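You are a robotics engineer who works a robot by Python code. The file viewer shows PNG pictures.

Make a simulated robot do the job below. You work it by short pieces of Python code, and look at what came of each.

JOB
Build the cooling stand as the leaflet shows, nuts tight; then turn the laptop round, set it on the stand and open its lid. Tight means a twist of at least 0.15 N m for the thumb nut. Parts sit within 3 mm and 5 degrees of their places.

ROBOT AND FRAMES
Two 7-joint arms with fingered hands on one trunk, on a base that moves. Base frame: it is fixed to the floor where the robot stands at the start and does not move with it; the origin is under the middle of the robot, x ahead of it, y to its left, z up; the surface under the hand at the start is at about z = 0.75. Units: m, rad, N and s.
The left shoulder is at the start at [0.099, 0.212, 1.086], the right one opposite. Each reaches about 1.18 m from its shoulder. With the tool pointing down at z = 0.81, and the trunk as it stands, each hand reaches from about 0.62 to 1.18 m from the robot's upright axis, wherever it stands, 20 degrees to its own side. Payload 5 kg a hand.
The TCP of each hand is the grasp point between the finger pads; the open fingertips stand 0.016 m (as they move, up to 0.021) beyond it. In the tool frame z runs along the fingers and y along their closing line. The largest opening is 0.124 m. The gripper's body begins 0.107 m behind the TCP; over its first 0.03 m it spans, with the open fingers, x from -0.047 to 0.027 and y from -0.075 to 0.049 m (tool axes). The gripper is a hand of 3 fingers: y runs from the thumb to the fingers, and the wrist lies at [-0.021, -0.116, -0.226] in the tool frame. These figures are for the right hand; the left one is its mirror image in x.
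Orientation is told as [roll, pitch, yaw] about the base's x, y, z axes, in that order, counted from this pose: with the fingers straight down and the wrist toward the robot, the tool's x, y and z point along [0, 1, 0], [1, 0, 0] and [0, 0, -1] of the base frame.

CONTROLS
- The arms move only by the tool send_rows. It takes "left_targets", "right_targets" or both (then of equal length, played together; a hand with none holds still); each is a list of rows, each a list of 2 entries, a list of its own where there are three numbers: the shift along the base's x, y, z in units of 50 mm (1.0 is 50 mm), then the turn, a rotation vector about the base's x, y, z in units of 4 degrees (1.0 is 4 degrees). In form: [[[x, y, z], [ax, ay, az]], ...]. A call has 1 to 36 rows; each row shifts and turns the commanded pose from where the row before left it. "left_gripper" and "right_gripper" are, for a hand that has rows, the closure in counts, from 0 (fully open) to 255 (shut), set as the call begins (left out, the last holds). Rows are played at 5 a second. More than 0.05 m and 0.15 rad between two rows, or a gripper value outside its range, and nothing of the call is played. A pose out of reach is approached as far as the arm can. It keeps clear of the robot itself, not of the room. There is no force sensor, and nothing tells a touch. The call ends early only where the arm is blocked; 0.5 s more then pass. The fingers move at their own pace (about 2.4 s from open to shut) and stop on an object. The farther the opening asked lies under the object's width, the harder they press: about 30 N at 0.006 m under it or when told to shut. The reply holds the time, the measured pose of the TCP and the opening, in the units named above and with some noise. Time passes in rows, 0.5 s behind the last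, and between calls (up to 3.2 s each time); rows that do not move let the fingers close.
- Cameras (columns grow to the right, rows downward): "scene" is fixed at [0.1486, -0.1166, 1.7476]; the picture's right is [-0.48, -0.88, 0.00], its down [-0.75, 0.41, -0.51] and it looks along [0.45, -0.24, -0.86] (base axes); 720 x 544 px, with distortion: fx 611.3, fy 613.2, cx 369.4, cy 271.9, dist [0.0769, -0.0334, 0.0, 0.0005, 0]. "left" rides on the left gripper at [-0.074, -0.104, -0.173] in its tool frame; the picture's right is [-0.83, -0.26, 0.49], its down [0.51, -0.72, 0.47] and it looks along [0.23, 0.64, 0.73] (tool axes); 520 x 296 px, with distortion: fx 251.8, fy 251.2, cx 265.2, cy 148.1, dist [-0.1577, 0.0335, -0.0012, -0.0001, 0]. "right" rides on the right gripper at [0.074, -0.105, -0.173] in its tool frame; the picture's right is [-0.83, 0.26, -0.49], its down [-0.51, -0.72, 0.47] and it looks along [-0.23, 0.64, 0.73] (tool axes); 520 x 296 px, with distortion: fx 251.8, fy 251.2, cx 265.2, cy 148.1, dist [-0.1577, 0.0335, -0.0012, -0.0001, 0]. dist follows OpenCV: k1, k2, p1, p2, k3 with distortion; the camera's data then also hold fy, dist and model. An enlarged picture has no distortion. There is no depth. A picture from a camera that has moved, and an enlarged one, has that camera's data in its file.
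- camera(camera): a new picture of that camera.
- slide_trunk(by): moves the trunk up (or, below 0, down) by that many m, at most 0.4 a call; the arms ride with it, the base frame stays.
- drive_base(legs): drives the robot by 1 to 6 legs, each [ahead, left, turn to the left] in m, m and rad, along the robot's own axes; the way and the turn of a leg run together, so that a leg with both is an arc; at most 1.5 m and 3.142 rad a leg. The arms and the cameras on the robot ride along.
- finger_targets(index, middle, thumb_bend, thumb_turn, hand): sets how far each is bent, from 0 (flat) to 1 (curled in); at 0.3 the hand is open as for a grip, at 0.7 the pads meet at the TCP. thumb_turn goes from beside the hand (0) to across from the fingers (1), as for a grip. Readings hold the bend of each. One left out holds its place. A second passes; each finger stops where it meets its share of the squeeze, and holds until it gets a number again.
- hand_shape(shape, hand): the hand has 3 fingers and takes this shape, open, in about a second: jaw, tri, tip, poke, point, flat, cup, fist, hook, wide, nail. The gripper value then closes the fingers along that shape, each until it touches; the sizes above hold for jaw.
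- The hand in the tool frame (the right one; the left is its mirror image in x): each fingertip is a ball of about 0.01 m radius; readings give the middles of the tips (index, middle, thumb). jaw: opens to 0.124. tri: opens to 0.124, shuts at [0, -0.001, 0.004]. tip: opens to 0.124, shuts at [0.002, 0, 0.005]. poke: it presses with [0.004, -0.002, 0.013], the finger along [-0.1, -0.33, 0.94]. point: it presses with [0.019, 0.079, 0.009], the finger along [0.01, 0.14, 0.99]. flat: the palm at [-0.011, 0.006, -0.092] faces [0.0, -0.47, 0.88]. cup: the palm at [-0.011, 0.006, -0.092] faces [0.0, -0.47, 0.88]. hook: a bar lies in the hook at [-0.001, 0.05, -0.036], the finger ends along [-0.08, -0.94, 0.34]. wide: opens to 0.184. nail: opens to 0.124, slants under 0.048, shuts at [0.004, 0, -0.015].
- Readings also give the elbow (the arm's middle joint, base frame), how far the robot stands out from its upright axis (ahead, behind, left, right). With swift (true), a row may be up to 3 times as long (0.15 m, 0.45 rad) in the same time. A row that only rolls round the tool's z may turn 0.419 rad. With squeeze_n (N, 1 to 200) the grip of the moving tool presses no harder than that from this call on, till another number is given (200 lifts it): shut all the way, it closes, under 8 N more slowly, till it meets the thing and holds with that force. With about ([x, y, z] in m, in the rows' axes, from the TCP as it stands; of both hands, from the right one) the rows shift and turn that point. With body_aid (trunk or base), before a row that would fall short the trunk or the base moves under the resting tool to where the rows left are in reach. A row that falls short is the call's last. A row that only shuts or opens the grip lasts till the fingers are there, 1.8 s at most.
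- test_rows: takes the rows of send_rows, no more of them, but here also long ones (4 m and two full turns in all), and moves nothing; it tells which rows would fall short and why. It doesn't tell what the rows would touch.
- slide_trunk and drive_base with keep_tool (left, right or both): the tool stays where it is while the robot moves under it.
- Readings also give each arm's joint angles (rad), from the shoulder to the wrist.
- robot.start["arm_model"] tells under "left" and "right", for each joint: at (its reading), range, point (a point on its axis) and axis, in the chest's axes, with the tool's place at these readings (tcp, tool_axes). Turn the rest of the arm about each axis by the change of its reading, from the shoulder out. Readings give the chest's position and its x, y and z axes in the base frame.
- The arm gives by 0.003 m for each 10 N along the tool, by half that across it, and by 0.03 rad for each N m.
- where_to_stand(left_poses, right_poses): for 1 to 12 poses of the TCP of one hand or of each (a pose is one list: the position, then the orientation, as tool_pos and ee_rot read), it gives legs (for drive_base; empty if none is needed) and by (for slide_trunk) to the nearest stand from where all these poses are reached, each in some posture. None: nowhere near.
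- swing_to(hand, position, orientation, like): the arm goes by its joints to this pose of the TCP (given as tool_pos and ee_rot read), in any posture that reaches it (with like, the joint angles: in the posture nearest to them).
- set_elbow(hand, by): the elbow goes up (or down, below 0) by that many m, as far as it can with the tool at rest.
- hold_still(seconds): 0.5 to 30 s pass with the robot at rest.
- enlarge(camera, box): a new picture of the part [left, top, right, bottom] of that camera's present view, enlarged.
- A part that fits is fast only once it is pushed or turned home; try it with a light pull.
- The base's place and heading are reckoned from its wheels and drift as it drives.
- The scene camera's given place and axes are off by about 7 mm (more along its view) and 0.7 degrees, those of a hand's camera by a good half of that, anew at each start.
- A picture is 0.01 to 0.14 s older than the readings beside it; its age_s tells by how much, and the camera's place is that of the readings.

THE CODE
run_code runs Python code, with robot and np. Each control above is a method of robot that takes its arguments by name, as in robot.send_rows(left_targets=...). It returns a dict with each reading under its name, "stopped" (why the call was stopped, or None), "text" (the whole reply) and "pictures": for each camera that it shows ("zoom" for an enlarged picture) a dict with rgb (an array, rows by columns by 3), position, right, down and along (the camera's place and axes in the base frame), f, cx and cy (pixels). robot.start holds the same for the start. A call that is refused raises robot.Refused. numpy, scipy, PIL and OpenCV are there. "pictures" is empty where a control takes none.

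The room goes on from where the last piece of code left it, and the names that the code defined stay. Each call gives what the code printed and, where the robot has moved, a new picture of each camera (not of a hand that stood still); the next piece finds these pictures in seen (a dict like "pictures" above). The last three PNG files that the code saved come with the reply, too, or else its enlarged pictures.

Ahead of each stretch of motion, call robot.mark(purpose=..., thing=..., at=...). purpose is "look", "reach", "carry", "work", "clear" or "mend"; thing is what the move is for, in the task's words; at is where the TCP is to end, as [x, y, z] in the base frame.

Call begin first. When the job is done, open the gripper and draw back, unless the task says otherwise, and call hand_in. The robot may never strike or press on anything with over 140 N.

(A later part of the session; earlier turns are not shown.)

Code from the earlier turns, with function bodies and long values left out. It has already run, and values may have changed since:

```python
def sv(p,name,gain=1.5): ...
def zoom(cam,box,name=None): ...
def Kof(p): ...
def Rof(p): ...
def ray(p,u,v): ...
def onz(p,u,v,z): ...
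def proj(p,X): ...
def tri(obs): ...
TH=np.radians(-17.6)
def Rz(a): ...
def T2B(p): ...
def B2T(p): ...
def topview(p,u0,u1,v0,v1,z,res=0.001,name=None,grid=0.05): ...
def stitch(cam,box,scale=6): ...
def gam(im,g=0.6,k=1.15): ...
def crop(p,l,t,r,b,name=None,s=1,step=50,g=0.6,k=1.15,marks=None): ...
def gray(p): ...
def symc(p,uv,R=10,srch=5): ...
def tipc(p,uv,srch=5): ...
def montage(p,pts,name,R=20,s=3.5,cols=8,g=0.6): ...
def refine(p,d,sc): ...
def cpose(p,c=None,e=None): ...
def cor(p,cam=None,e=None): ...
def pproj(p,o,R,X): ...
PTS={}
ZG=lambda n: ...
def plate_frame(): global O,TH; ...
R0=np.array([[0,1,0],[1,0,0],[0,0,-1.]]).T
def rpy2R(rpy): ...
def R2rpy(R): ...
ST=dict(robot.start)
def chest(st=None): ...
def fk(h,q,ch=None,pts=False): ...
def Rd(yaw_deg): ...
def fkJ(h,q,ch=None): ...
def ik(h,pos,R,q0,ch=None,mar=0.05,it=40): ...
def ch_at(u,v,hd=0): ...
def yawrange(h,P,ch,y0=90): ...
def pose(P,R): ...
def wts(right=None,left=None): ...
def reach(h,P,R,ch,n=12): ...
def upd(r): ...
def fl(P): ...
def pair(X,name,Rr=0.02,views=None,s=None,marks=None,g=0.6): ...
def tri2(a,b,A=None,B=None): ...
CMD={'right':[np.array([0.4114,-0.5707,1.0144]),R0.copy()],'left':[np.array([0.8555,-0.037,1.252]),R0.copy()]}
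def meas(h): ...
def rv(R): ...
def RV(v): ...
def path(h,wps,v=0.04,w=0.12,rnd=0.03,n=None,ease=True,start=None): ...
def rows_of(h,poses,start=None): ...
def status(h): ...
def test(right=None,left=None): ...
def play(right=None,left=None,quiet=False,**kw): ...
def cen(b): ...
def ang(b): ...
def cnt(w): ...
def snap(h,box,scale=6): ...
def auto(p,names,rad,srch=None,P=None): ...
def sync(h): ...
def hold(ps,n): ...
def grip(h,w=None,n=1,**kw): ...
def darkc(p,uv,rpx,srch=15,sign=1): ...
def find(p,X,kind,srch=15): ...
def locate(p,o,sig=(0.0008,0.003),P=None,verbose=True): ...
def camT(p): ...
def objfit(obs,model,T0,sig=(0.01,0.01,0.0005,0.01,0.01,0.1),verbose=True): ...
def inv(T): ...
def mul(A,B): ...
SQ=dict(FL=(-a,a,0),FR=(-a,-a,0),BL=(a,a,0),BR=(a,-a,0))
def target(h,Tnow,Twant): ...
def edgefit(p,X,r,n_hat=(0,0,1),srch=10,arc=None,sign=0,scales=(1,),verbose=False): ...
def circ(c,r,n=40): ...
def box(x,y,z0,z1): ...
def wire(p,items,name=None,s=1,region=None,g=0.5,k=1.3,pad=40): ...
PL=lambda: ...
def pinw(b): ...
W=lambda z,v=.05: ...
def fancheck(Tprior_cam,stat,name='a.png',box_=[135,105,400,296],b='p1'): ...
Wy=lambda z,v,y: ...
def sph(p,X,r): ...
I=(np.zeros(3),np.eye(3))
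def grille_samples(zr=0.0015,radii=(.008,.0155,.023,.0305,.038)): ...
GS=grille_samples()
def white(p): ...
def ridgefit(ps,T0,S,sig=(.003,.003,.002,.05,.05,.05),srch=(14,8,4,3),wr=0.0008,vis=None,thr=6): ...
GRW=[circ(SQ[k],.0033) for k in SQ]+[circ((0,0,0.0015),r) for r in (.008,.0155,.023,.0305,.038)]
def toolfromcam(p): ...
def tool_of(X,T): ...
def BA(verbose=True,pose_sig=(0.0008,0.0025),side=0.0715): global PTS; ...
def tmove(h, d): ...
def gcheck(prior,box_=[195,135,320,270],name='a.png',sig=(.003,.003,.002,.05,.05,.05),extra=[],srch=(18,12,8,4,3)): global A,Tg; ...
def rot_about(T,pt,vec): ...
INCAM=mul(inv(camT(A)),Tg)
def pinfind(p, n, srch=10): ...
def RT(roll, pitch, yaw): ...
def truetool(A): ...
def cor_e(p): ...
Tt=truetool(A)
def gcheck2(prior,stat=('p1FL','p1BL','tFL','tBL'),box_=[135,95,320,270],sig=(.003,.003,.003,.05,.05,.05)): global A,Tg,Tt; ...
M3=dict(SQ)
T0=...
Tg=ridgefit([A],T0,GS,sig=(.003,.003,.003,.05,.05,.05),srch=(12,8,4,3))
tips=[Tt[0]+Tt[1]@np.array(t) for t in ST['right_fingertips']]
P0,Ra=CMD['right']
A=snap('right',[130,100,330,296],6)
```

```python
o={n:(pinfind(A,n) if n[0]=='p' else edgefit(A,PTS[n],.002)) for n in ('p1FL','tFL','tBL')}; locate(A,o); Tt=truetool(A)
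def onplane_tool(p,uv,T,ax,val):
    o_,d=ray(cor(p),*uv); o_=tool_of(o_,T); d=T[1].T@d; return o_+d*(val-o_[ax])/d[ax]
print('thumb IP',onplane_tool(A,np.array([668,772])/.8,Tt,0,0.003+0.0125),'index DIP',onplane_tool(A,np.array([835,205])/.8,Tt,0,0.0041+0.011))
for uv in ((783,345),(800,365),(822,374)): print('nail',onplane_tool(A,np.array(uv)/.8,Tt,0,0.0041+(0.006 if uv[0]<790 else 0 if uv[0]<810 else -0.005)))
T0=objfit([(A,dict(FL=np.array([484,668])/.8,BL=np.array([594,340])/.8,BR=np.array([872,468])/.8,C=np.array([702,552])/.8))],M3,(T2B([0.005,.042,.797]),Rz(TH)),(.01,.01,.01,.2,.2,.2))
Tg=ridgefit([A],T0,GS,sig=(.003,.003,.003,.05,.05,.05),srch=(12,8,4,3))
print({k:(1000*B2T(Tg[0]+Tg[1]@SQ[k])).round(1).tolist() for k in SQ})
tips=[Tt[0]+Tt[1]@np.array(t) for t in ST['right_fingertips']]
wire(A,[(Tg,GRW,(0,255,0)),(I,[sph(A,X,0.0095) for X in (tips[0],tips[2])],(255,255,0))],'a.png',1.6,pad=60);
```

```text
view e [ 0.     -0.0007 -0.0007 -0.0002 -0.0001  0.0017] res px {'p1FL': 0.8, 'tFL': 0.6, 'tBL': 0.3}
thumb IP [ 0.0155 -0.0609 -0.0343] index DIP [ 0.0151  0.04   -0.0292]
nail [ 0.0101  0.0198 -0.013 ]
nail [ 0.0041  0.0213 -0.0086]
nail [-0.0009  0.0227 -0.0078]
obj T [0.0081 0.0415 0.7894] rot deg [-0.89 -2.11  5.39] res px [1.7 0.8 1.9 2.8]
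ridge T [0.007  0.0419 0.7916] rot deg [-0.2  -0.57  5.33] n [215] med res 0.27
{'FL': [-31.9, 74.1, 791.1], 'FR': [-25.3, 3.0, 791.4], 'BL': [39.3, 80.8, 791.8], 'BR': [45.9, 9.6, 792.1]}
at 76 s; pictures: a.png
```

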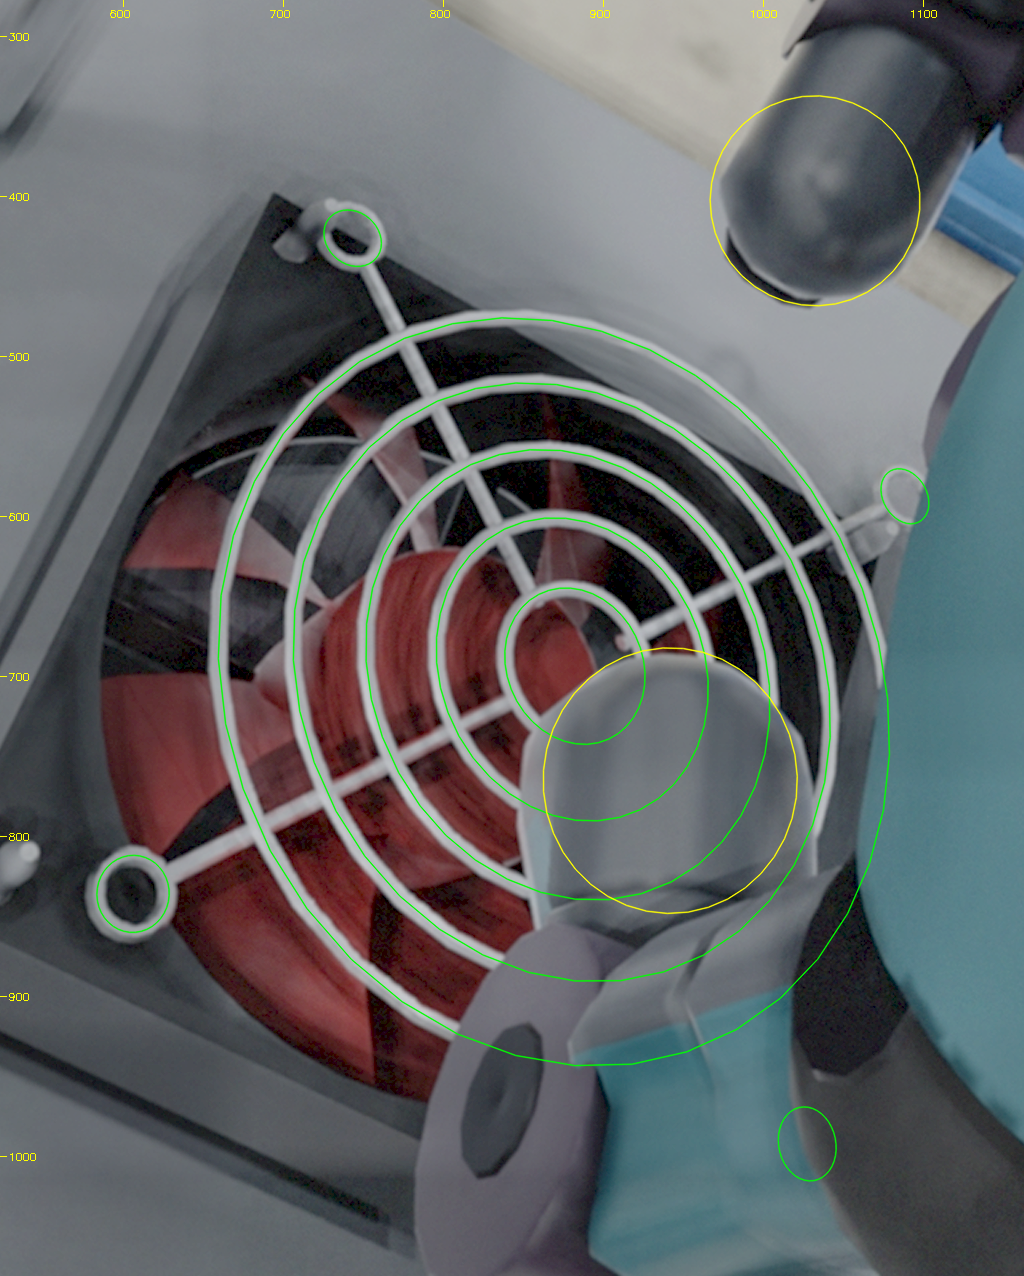

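```python
Rg=Rd(4); G=Tg[0]+Rg@[-0.0035,0,0]; G[2]=0.7945
Tc=target('right',Tt,(G,Rg))
play(hold(path('right',[(Tc[0]+[0,0,0.015],Tc[1]),Tc],v=0.01,rnd=0.004),1))
def gcheck2(prior,stat=('p1FL','tFL'),box_=[135,115,320,270],sig=(.003,.003,.003,.05,.05,.05),s=1.6,srch=(16,10,6,4,3)):
    global A,Tg,Tt
    A=snap('right',box_,6)
    o={n:(pinfind(A,n) if n[0]=='p' else edgefit(A,PTS[n],.002)) for n in stat}
    if o: locate(A,o)
    Tg=ridgefit([A],prior if prior is not None else mul(camT(A),INCAM),GS,sig=sig,srch=srch); Tt=truetool(A)
    print('tool',B2T(Tt[0]),np.degrees(rv(Rz(TH).T@Tt[1]@R0.T)).round(2),'grille in tool',tool_of(Tg[0],Tt),'tips',ST['right_fingertips'])
    print({k:(1000*B2T(Tg[0]+Tg[1]@SQ[k])).round(1).tolist() for k in SQ})
    q=cor(A); al=proj(q,[Tg[0]+Tg[1]@SQ[k] for k in SQ]+[Tt[0]+Tt[1]@np.array(ST['right_fingertips'][0])])
    crop(A,*(al.min(0)-60),*(al.max(0)+40),'a.png',s,100,0.55,1.3,marks=al[:4])
gcheck2(Tg)
```

```text
right t 77.8 T [0.0074 0.0369 0.7946] err mm [ 0.5 -1.7 -1.4] mrad [ 4.2  0.  -1.5] w 0.0399 q [0.131, 0.415, -0.194, 2.178, 0.021, -1.395, 0.614] chest [0.0166, -0.0001, 1.3455]
view e [ 0.0001  0.0001  0.     -0.0014  0.0001  0.0009] res px {'p1FL': 0.3, 'tFL': 0.2}
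ridge T [0.0064 0.042  0.7925] rot deg [-0.17 -0.12  5.14] n [210] med res 0.25
tool [0.0073 0.0379 0.7945] [0.03 0.05 3.73] grille in tool [ 0.0041 -0.0006  0.002 ] tips [[0.0041, 0.0285, -0.0142], [-0.013, -0.0042, -0.0574], [0.003, -0.029, -0.0167]]
{'FL': [-32.4, 74.4, 792.3], 'FR': [-26.0, 3.2, 792.5], 'BL': [38.8, 80.8, 792.5], 'BR': [45.2, 9.6, 792.7]}
at 78 s; pictures: scene, right, a.png
```

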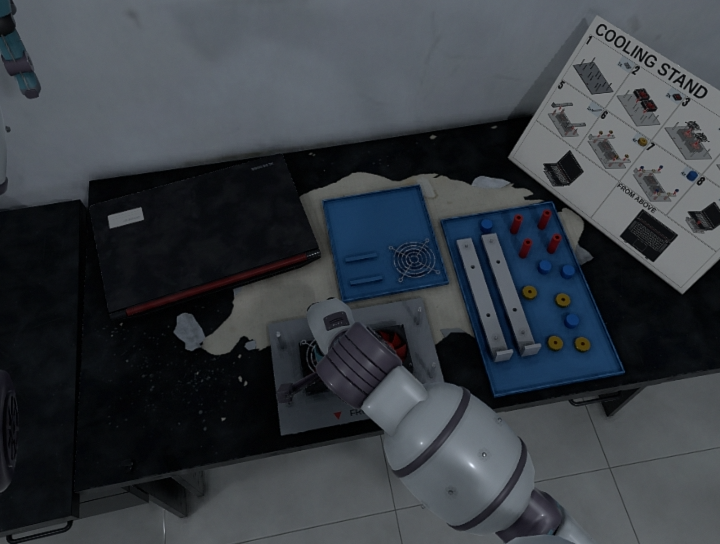

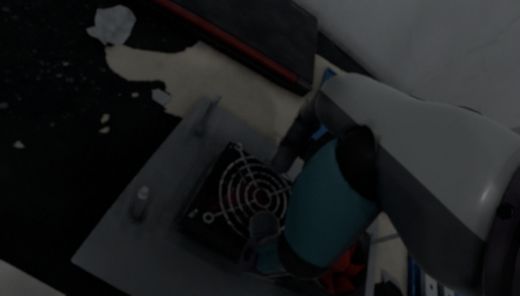

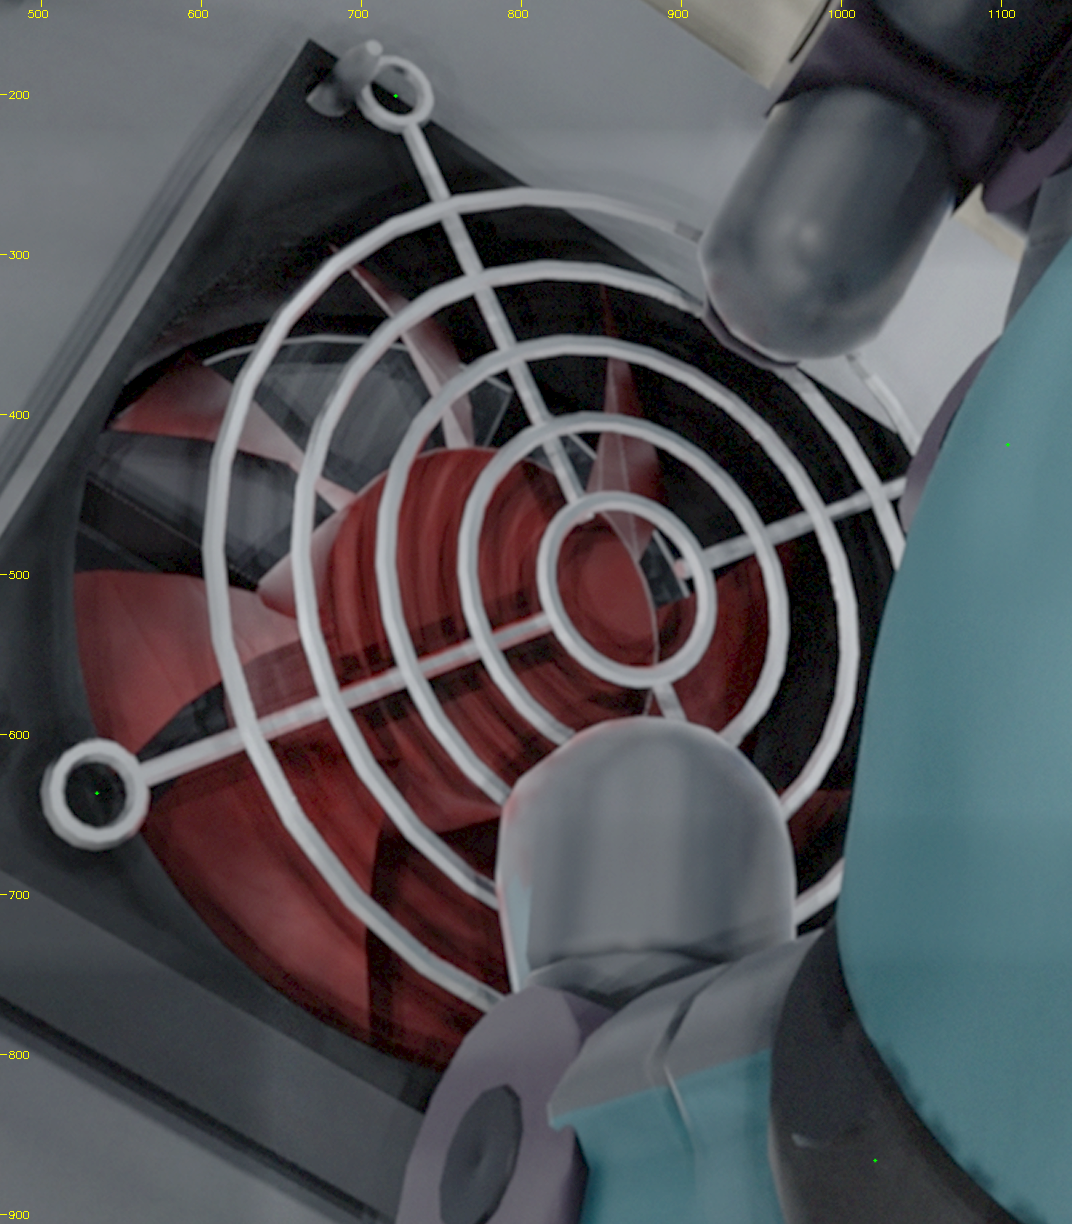

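```python
play(hold([tmove('right',(-.0003,.0003,-.0025)),tmove('right',(-.0005,.0005,-.005))],1))
gcheck2(Tg)
```

```text
right t 78.4 T [0.0072 0.0378 0.7893] err mm [ 0.8 -1.2 -1.7] mrad [ 4.3 -2.  -1.5] w 0.04 q [0.127, 0.412, -0.197, 2.171, 0.014, -1.384, 0.616] chest [0.0166, -0.0, 1.3456]
view e [ 0.0009  0.0005 -0.0009 -0.0026  0.0027 -0.0008] res px {'p1FL': 0.6, 'tFL': 0.4}
ridge T [0.007  0.0422 0.7921] rot deg [-0.18 -0.18  5.25] n [198] med res 0.26
tool [0.0073 0.0393 0.7894] [-0.02 -0.09  3.83] grille in tool [ 0.003  -0.0001 -0.0027] tips [[0.0041, 0.0285, -0.0142], [-0.013, -0.0042, -0.0574], [0.003, -0.029, -0.0167]]
{'FL': [-31.9, 74.5, 791.8], 'FR': [-25.4, 3.3, 792.1], 'BL': [39.3, 81.1, 792.1], 'BR': [45.8, 9.9, 792.3]}
at 78 s; pictures: scene, right, a.png
```

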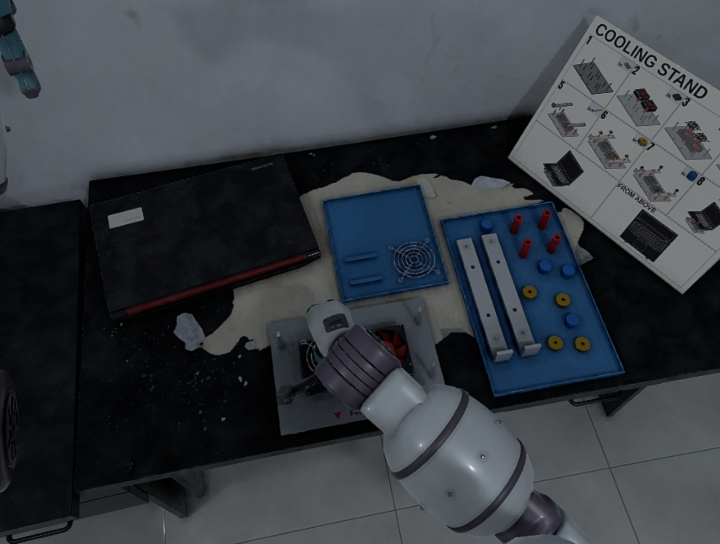

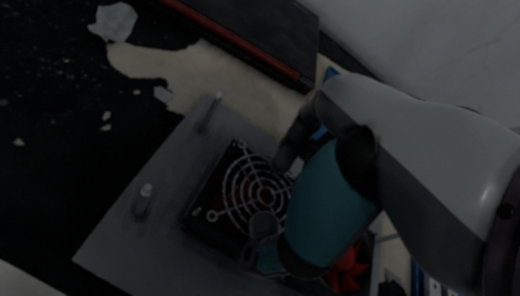

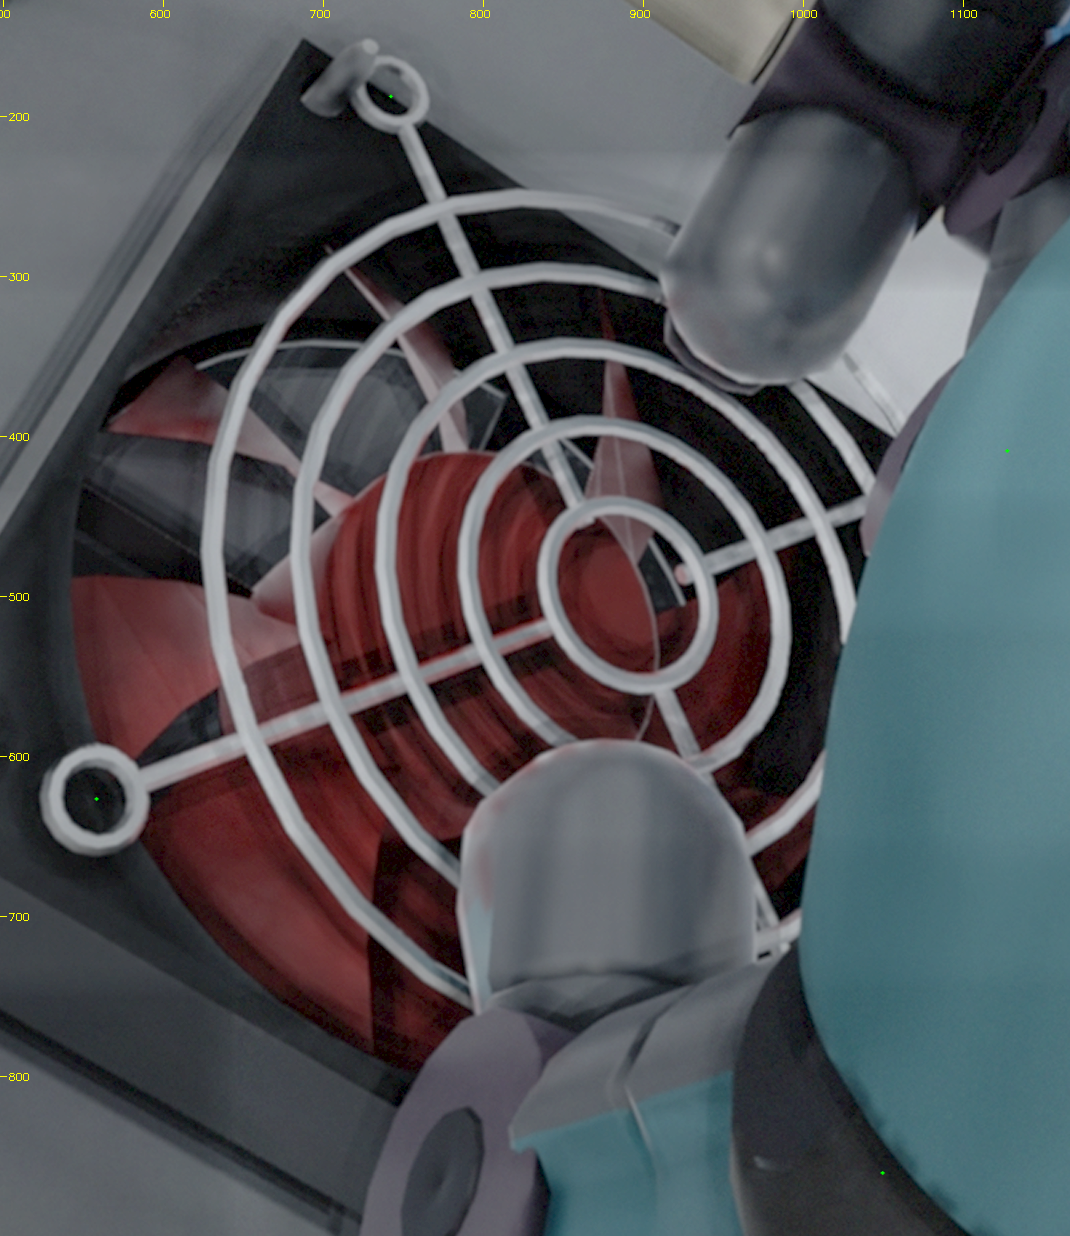

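```python
play(hold([tmove('right',(0,0,-.003))],1))
gcheck2(Tg)
```

```text
right t 79.3 T [0.0074 0.038  0.7888] err mm [ 1.  -1.1  0.8] mrad [ 7.6 -6.8 -0.5] w 0.0399 q [0.124, 0.412, -0.195, 2.169, 0.01, -1.375, 0.618] chest [0.0162, 0.0002, 1.3456]
view e [-0.0003 -0.0004 -0.0003 -0.0007 -0.0007  0.0013] res px {'p1FL': 0.3, 'tFL': 0.3}
ridge T [0.0065 0.0421 0.7924] rot deg [-0.14 -0.04  5.19] n [197] med res 0.25
tool [0.007  0.0393 0.7892] [ 0.18 -0.36  3.77] grille in tool [ 0.0029 -0.0003 -0.0032] tips [[0.0041, 0.0285, -0.0142], [-0.013, -0.0042, -0.0574], [0.003, -0.029, -0.0167]]
{'FL': [-32.3, 74.5, 792.3], 'FR': [-25.9, 3.2, 792.5], 'BL': [38.9, 80.9, 792.3], 'BR': [45.3, 9.7, 792.5]}
at 79 s; pictures: scene, a.png
```

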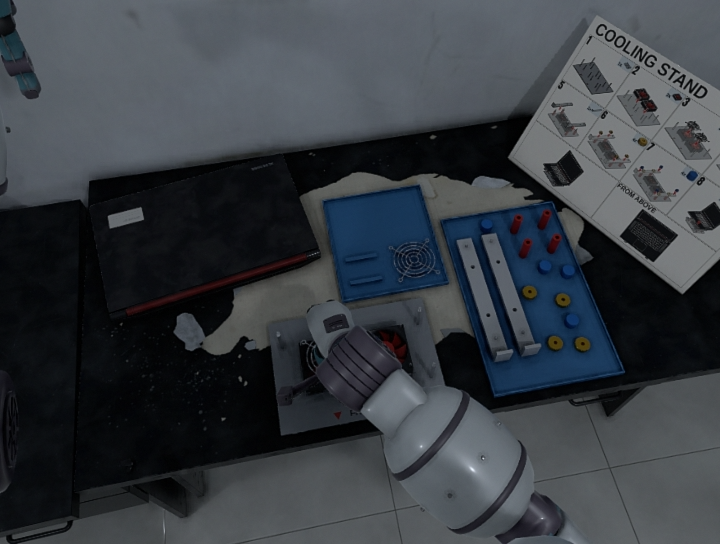

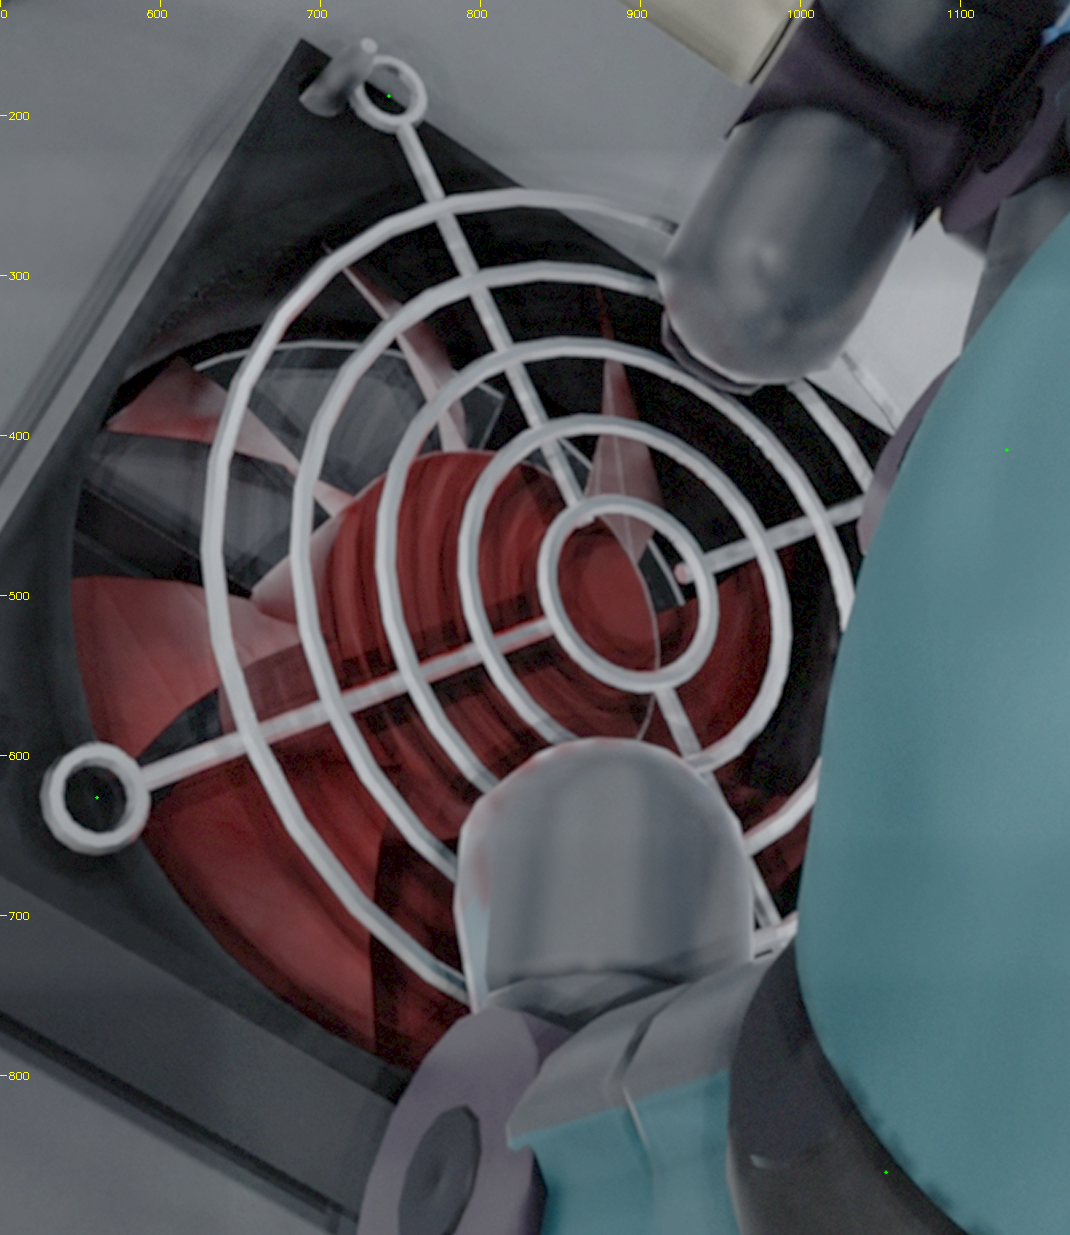

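```python
grip('right',None,n=4,squeeze_n=5)
gcheck2(Tg)
```

```text
right t 81.6 T [0.0074 0.0381 0.7892] err mm [ 1.  -1.   1.2] mrad [ 6.4 -3.8 -1.5] w 0.0 q [0.126, 0.41, -0.195, 2.169, 0.014, -1.379, 0.618] chest [0.016, 0.0002, 1.3456]
tips [[0.0054, 0.0067, -0.0144], [-0.013, -0.0042, -0.0574], [0.0029, -0.0093, -0.0163]] bend [0.75, 0.93, 0.55, 1.0]
view e [ 0.0004  0.0005 -0.0003 -0.0026  0.001   0.0001] res px {'p1FL': 0.3, 'tFL': 0.2}
ridge T [0.0063 0.0421 0.7923] rot deg [-0.11 -0.28  5.24] n [134] med res 0.43
tool [0.007  0.0393 0.7896] [ 0.17 -0.17  3.75] grille in tool [ 0.0028 -0.0005 -0.0026] tips [[0.0054, 0.0067, -0.0144], [-0.013, -0.0042, -0.0574], [0.0029, -0.0093, -0.0163]]
{'FL': [-32.5, 74.4, 792.0], 'FR': [-26.0, 3.2, 792.2], 'BL': [38.7, 80.9, 792.4], 'BR': [45.2, 9.7, 792.5]}
at 82 s; pictures: scene, right, a.png
```

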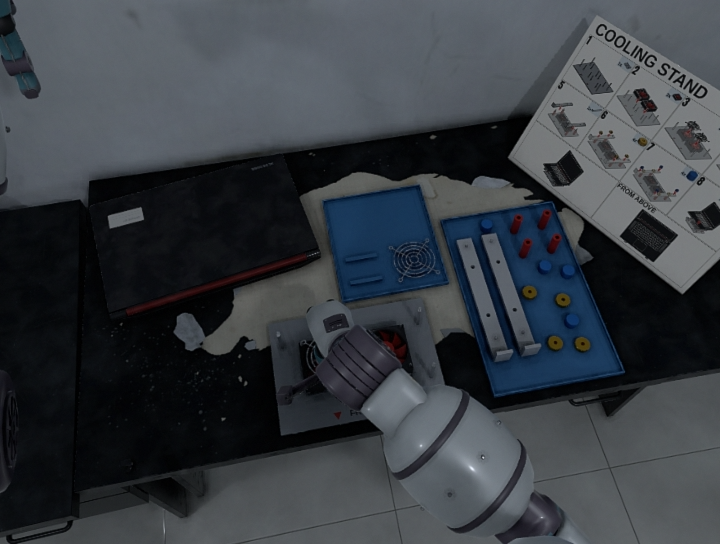

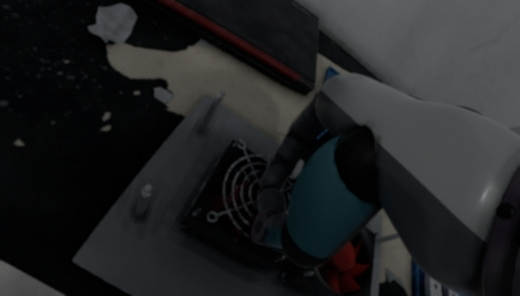

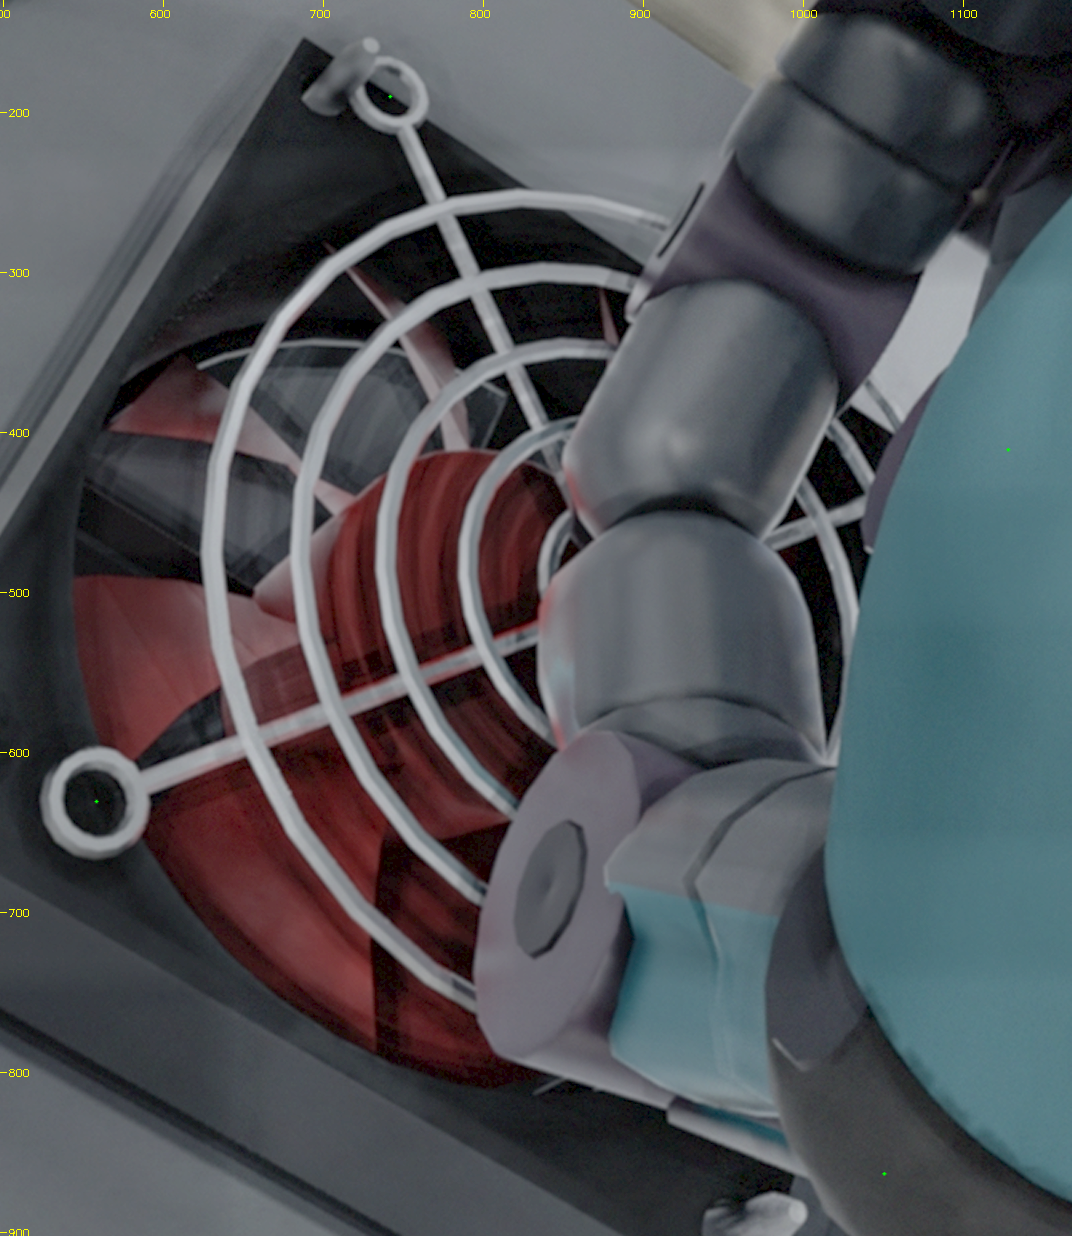

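```python
Tg1=Tg
play(path('right',[tmove('right',(0,0,.045))],v=0.025),quiet=True)
r=upd(robot.hand_shape(shape='jaw',hand='right'))
Rg=RT(0,0,5.2)@RV([0,0,0]); Rg=RV(Rz(TH+np.radians(5.2))@[0,np.radians(6.1),0])@Rg
mid=Tg1[0].copy(); mid[2]=0.7976
G=mid+Rg@[0.0035,0.0003,-0.0043]; print(B2T(G))
play(hold(path('right',[(G+[0,0,0.03],Rg),(G+[0,0,0.022],Rg),(G+[0,0,0.005],Rg)],v=0.008,rnd=0.002),1),right_gripper=cnt(0.081),squeeze_n=200)
def gcheck3(prior,**kw):
    gcheck2(prior,**kw)
    print('tips mm',[(1000*B2T(Tt[0]+Tt[1]@np.array(t))).round(1).tolist() for t in ST['right_fingertips']])
    print('front',(1000*B2T(Tg[0]+Tg[1]@[-.038,0,.00075])).round(1),'back',(1000*B2T(Tg[0]+Tg[1]@[.0368,0,.00075])).round(1))
gcheck3(Tg1,s=1.2)
```

```text
[0.0068 0.0456 0.8018]
right t 85.5 T [0.0062 0.0445 0.8056] err mm [-0.6 -1.1 -1.2] mrad [1.7 2.7 1.1] w 0.0811 q [0.202, 0.419, -0.197, 2.159, 0.126, -1.524, 0.579] chest [0.0158, -0.0007, 1.346]
view e [-0.     -0.0002  0.0002 -0.0016 -0.0002  0.0019] res px {'p1FL': 0.5, 'tFL': 0.4}
ridge T [0.0061 0.042  0.7925] rot deg [-0.34  0.02  5.16] n [223] med res 0.26
tool [0.0065 0.0453 0.8056] [-0.05  6.19  5.17] grille in tool [-0.0033  0.0007  0.013 ] tips [[0.0072, 0.0497, 0.005], [-0.0158, 0.0503, 0.0046], [0.0, -0.0512, 0.0028]]
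{'FL': [-32.8, 74.4, 792.3], 'FR': [-26.3, 3.2, 792.8], 'BL': [38.5, 80.8, 792.3], 'BR': [44.9, 9.6, 792.7]}
tips mm [[54.5, 56.9, 795.3], [57.2, 34.0, 795.5], [-44.5, 40.7, 808.3]]
front [-31.8  38.6 793.3] back [ 42.7  45.3 793.2]
at 86 s; pictures: scene, right, a.png
```

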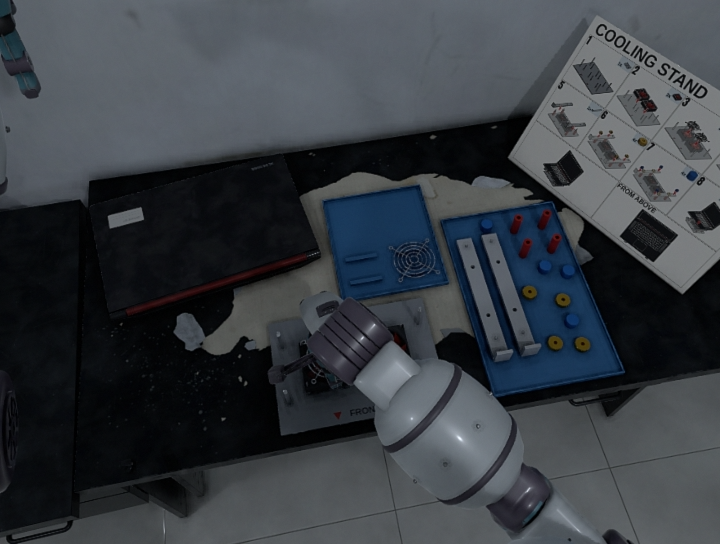

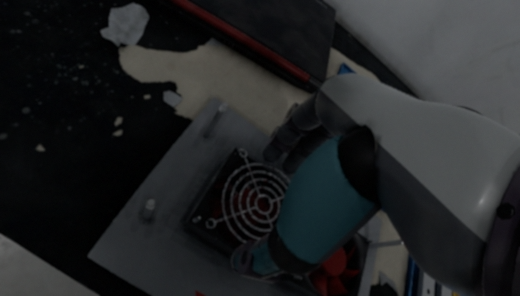

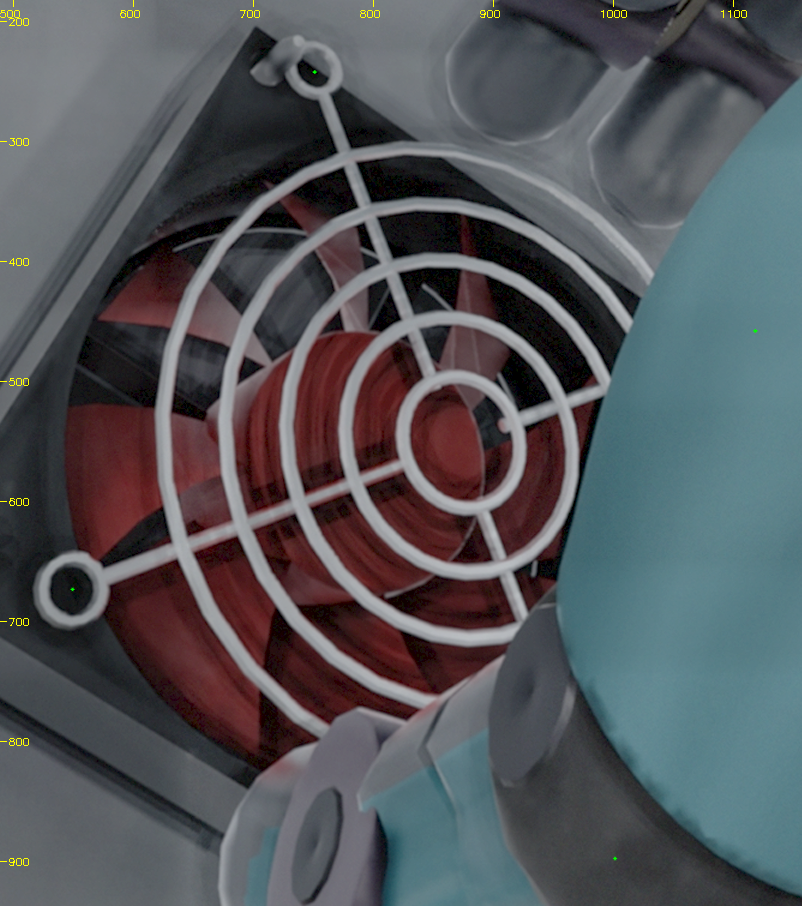

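```python
def pitch(h,deg,ptool,d=(0,0,0),yaw=5.2,T=None):
    P0,Ra=T or CMD[h]; ax=Rz(TH+np.radians(yaw))@[0,1,0]
    T1=rot_about((P0,Ra),P0+Ra@np.array(ptool),ax*np.radians(deg)); return T1[0]+Rz(TH)@np.array(d,float),T1[1]
play(path('right',[pitch('right',-0.4,(0,0,0),(0,0,-.0044))],n=2,ease=False))
grip('right',0.069,n=3,squeeze_n=5)
gcheck3(Tg,s=1.2)
```

```text
right t 86.2 T [0.0068 0.0452 0.7998] err mm [ 0.  -0.4 -2.6] mrad [0.9 1.6 1.2] w 0.0812 q [0.197, 0.419, -0.202, 2.154, 0.115, -1.506, 0.581] chest [0.016, -0.0007, 1.3459]
right t 87.7 T [0.0067 0.0446 0.8005] err mm [-0.1 -1.  -1.9] mrad [-0.3  3.5 -0.7] w 0.0685 q [0.197, 0.419, -0.201, 2.154, 0.115, -1.51, 0.579] chest [0.016, -0.0007, 1.346]
tips [[0.008, 0.0441, 0.0052], [-0.0162, 0.045, 0.0054], [-0.0002, -0.0436, 0.0042]] bend [0.47, 0.47, 0.48, 1.0]
view e [ 0.0004  0.0003  0.     -0.003   0.0011  0.0012] res px {'p1FL': 0.5, 'tFL': 0.4}
ridge T [0.0062 0.0419 0.7922] rot deg [-0.29 -0.29  5.2 ] n [214] med res 0.26
tool [0.0073 0.0453 0.8013] [-0.3   5.81  5.15] grille in tool [-0.0032 -0.0005  0.0091] tips [[0.008, 0.0441, 0.0052], [-0.0162, 0.045, 0.0054], [-0.0002, -0.0436, 0.0042]]
{'FL': [-32.7, 74.3, 791.9], 'FR': [-26.2, 3.1, 792.3], 'BL': [38.5, 80.8, 792.2], 'BR': [45.0, 9.6, 792.6]}
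tips mm [[49.7, 57.2, 791.6], [52.8, 33.1, 791.4], [-36.3, 41.2, 801.5]]
front [-31.7  38.5 792.8] back [ 42.8  45.3 793.2]
at 88 s; pictures: scene, right, a.png
```

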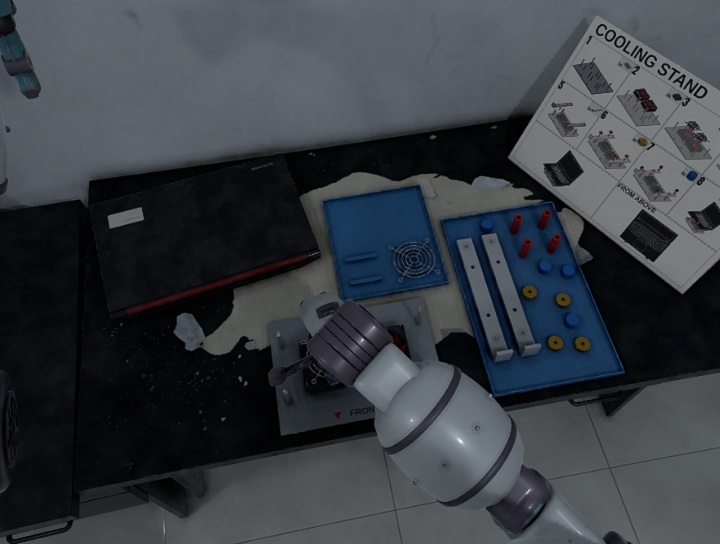

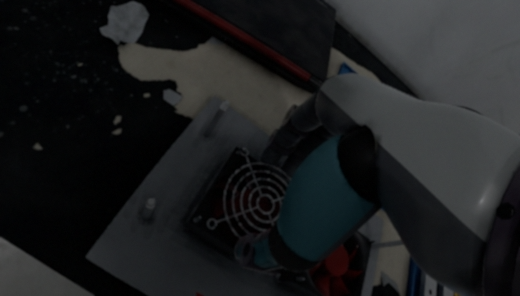

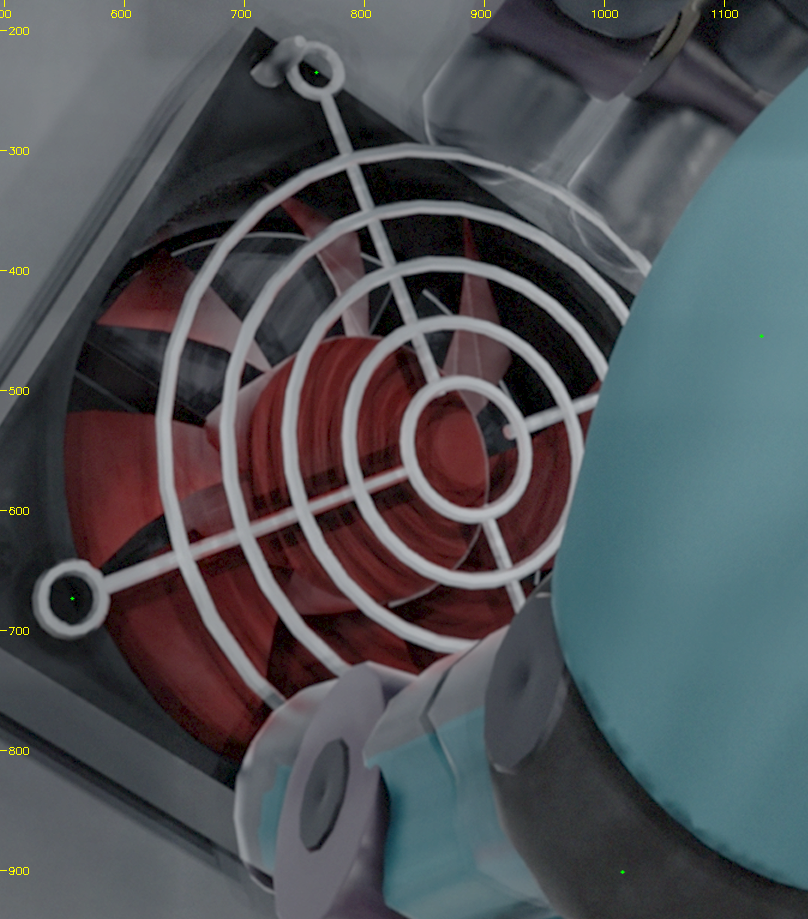

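```python
play(hold(path('right',[pitch('right',-1.5,(0,0.0445,0.005))],n=2,ease=False),1))
gcheck3(Tg,s=1.2)
```

```text
right t 88.8 T [0.0055 0.0447 0.8005] err mm [-1.1 -0.8 -0.8] mrad [ 0.2  8.8 -0.8] w 0.0696 q [0.185, 0.419, -0.202, 2.159, 0.098, -1.485, 0.585] chest [0.0156, -0.0006, 1.346]
view e [-0.     -0.0001 -0.0005 -0.0022  0.0002  0.0013] res px {'p1FL': 0.5, 'tFL': 0.5}
ridge T [0.0062 0.0419 0.7922] rot deg [-0.29 -0.22  5.21] n [210] med res 0.26
tool [0.0067 0.0455 0.8004] [-0.16  4.62  5.15] grille in tool [-0.0036 -0.0002  0.0082] tips [[0.008, 0.0441, 0.0052], [-0.0162, 0.045, 0.0054], [-0.0007, -0.0461, 0.0047]]
{'FL': [-32.6, 74.3, 791.9], 'FR': [-26.1, 3.1, 792.2], 'BL': [38.6, 80.8, 792.1], 'BR': [45.1, 9.6, 792.5]}
tips mm [[49.4, 57.4, 791.6], [52.4, 33.4, 791.3], [-39.3, 40.7, 799.4]]
front [-31.6  38.5 792.8] back [ 42.9  45.3 793.1]
at 89 s; pictures: scene, a.png
```

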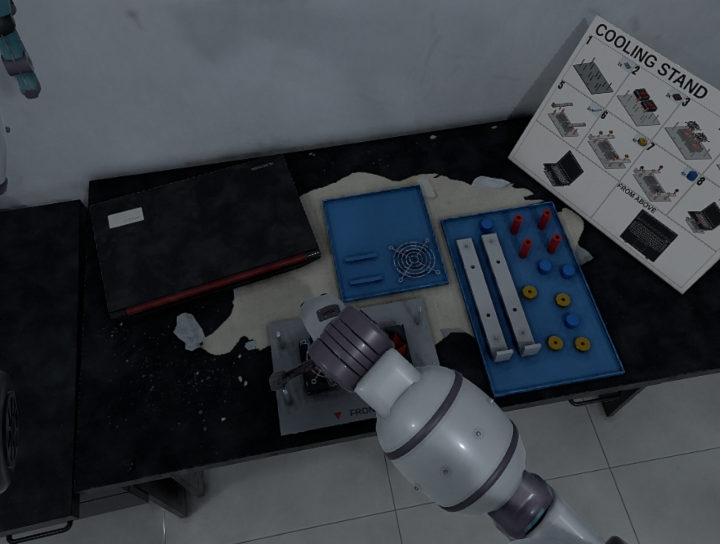

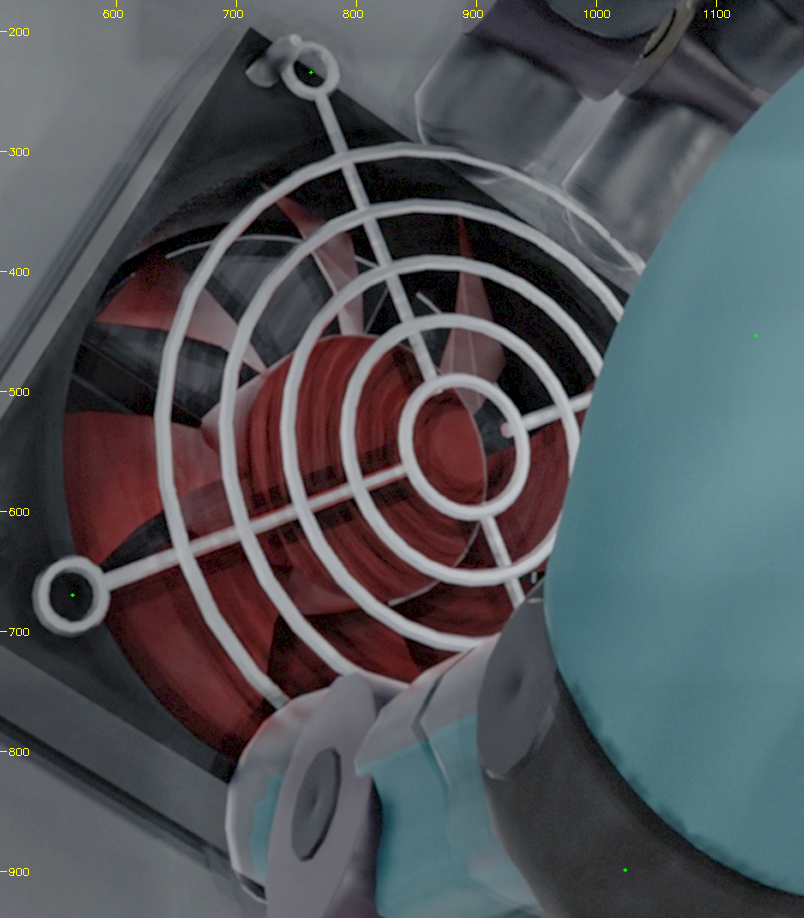

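```python
INCAM=mul(inv(camT(A)),Tg)
play(path('right',[pitch('right',-3.5,(0,-0.04,0.009))],n=2,ease=False))
Tp=rot_about(Tg,Tg[0]+Tg[1]@[-.036,0,0],Rz(TH+.09)@[0,np.radians(-3.5),0])
gcheck3(Tp,s=1.2)
```

```text
right t 89.7 T [0.0059 0.0462 0.8023] err mm [-0.2  0.7 -1.5] mrad [-1.  10.7  1.3] w 0.0695 q [0.154, 0.421, -0.204, 2.183, 0.054, -1.429, 0.597] chest [0.0158, -0.0007, 1.3459]
view e [ 0.0001 -0.0005 -0.0004 -0.0013  0.0007  0.0017] res px {'p1FL': 0.6, 'tFL': 0.5}
ridge T [0.0063 0.0421 0.7944] rot deg [ 0.14 -3.06  5.35] n [213] med res 0.27
tool [0.0061 0.0455 0.803 ] [-0.03  1.24  5.28] grille in tool [-0.0034  0.      0.0086] tips [[0.0093, 0.0456, 0.005], [-0.0162, 0.045, 0.0054], [-0.0011, -0.0438, 0.0048]]
{'FL': [-32.6, 74.3, 792.5], 'FR': [-25.9, 3.1, 792.5], 'BL': [38.5, 81.0, 796.3], 'BR': [45.2, 9.8, 796.3]}
tips mm [[50.6, 58.9, 797.0], [52.3, 33.5, 796.6], [-37.5, 40.3, 799.1]]
front [-31.5  38.5 793.1] back [ 42.9  45.5 797.1]
at 90 s; pictures: scene, right, a.png
```

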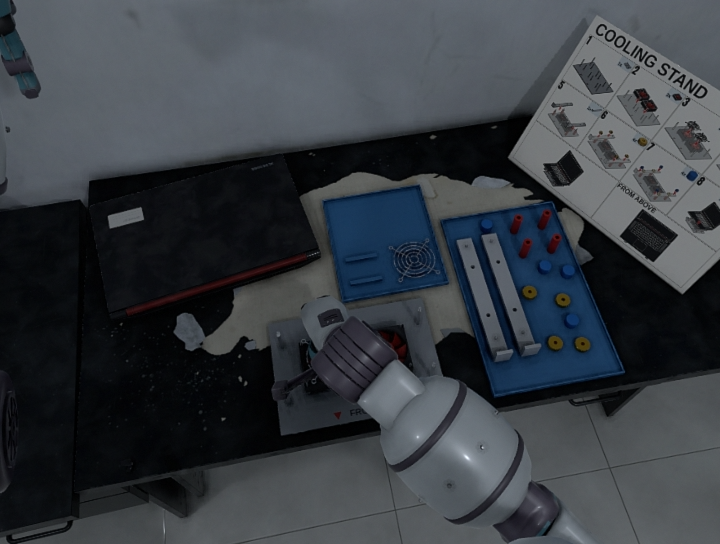

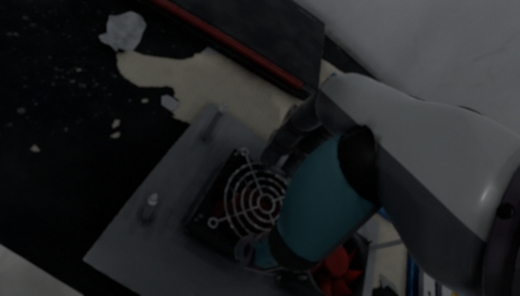

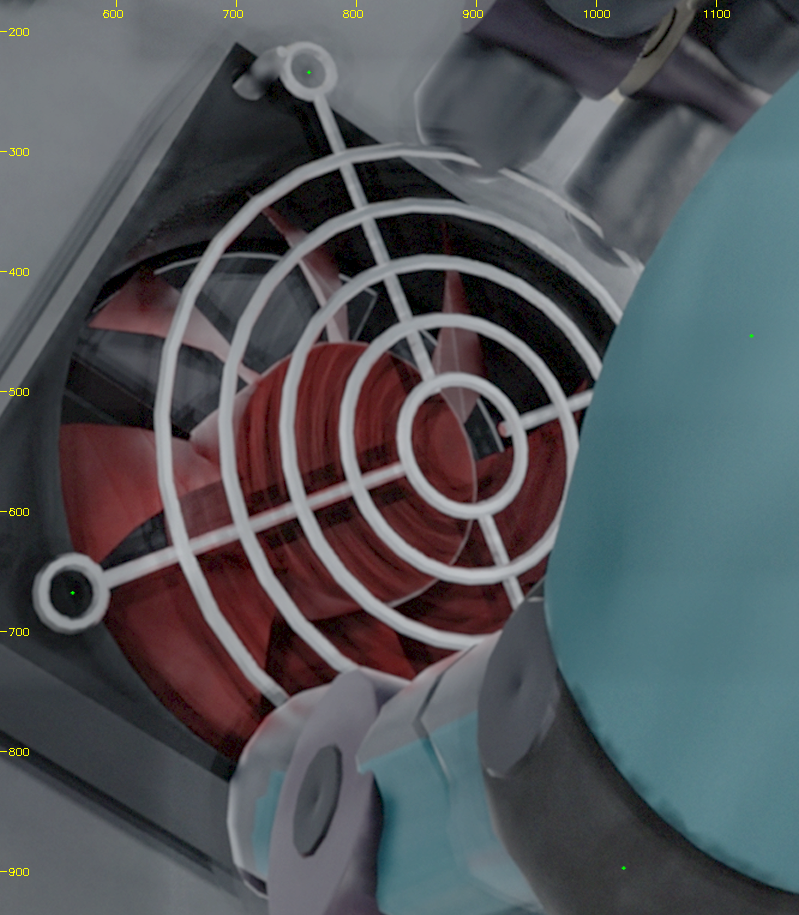

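```python
INCAM=mul(inv(camT(A)),Tg)
T1=pitch('right',-4.4,(0,-0.04,0.009),(0,0,0.0003)); T2=(T1[0]+Rz(TH)@[-.006,.0005,0],T1[1])
play(path('right',[T1],n=2,ease=False)+path('right',[T2],n=2,ease=False,start=T1))
gcheck3(None,s=1.2)
```

```text
right t 91.0 T [-0.0024  0.0452  0.8072] err mm [-1.8 -0.8  0.1] mrad [0.4 6.6 3.4] w 0.0687 q [0.098, 0.419, -0.208, 2.22, -0.019, -1.353, 0.62] chest [0.0157, -0.0007, 1.3459]
view e [ 0.      0.0001 -0.0004 -0.0013  0.0002  0.0003] res px {'p1FL': 0.3, 'tFL': 0.2}
ridge T [-0.0019  0.042   0.7983] rot deg [-0.17 -8.34  5.21] n [208] med res 0.26
tool [-0.0012  0.0453  0.8068] [ 0.22 -3.37  5.3 ] grille in tool [-0.0032 -0.0015  0.0084] tips [[0.0093, 0.0456, 0.005], [-0.0157, 0.0443, 0.0055], [0.0017, -0.0435, 0.0044]]
{'FL': [-40.4, 74.4, 792.8], 'FR': [-33.9, 3.2, 793.5], 'BL': [30.1, 80.9, 803.1], 'BR': [36.5, 9.7, 803.8]}
tips mm [[43.6, 58.8, 804.5], [44.6, 33.8, 803.9], [-44.3, 43.0, 799.9]]
front [-39.5  38.6 793.6] back [ 34.2  45.4 804.4]
at 91 s; pictures: scene, right, a.png
```

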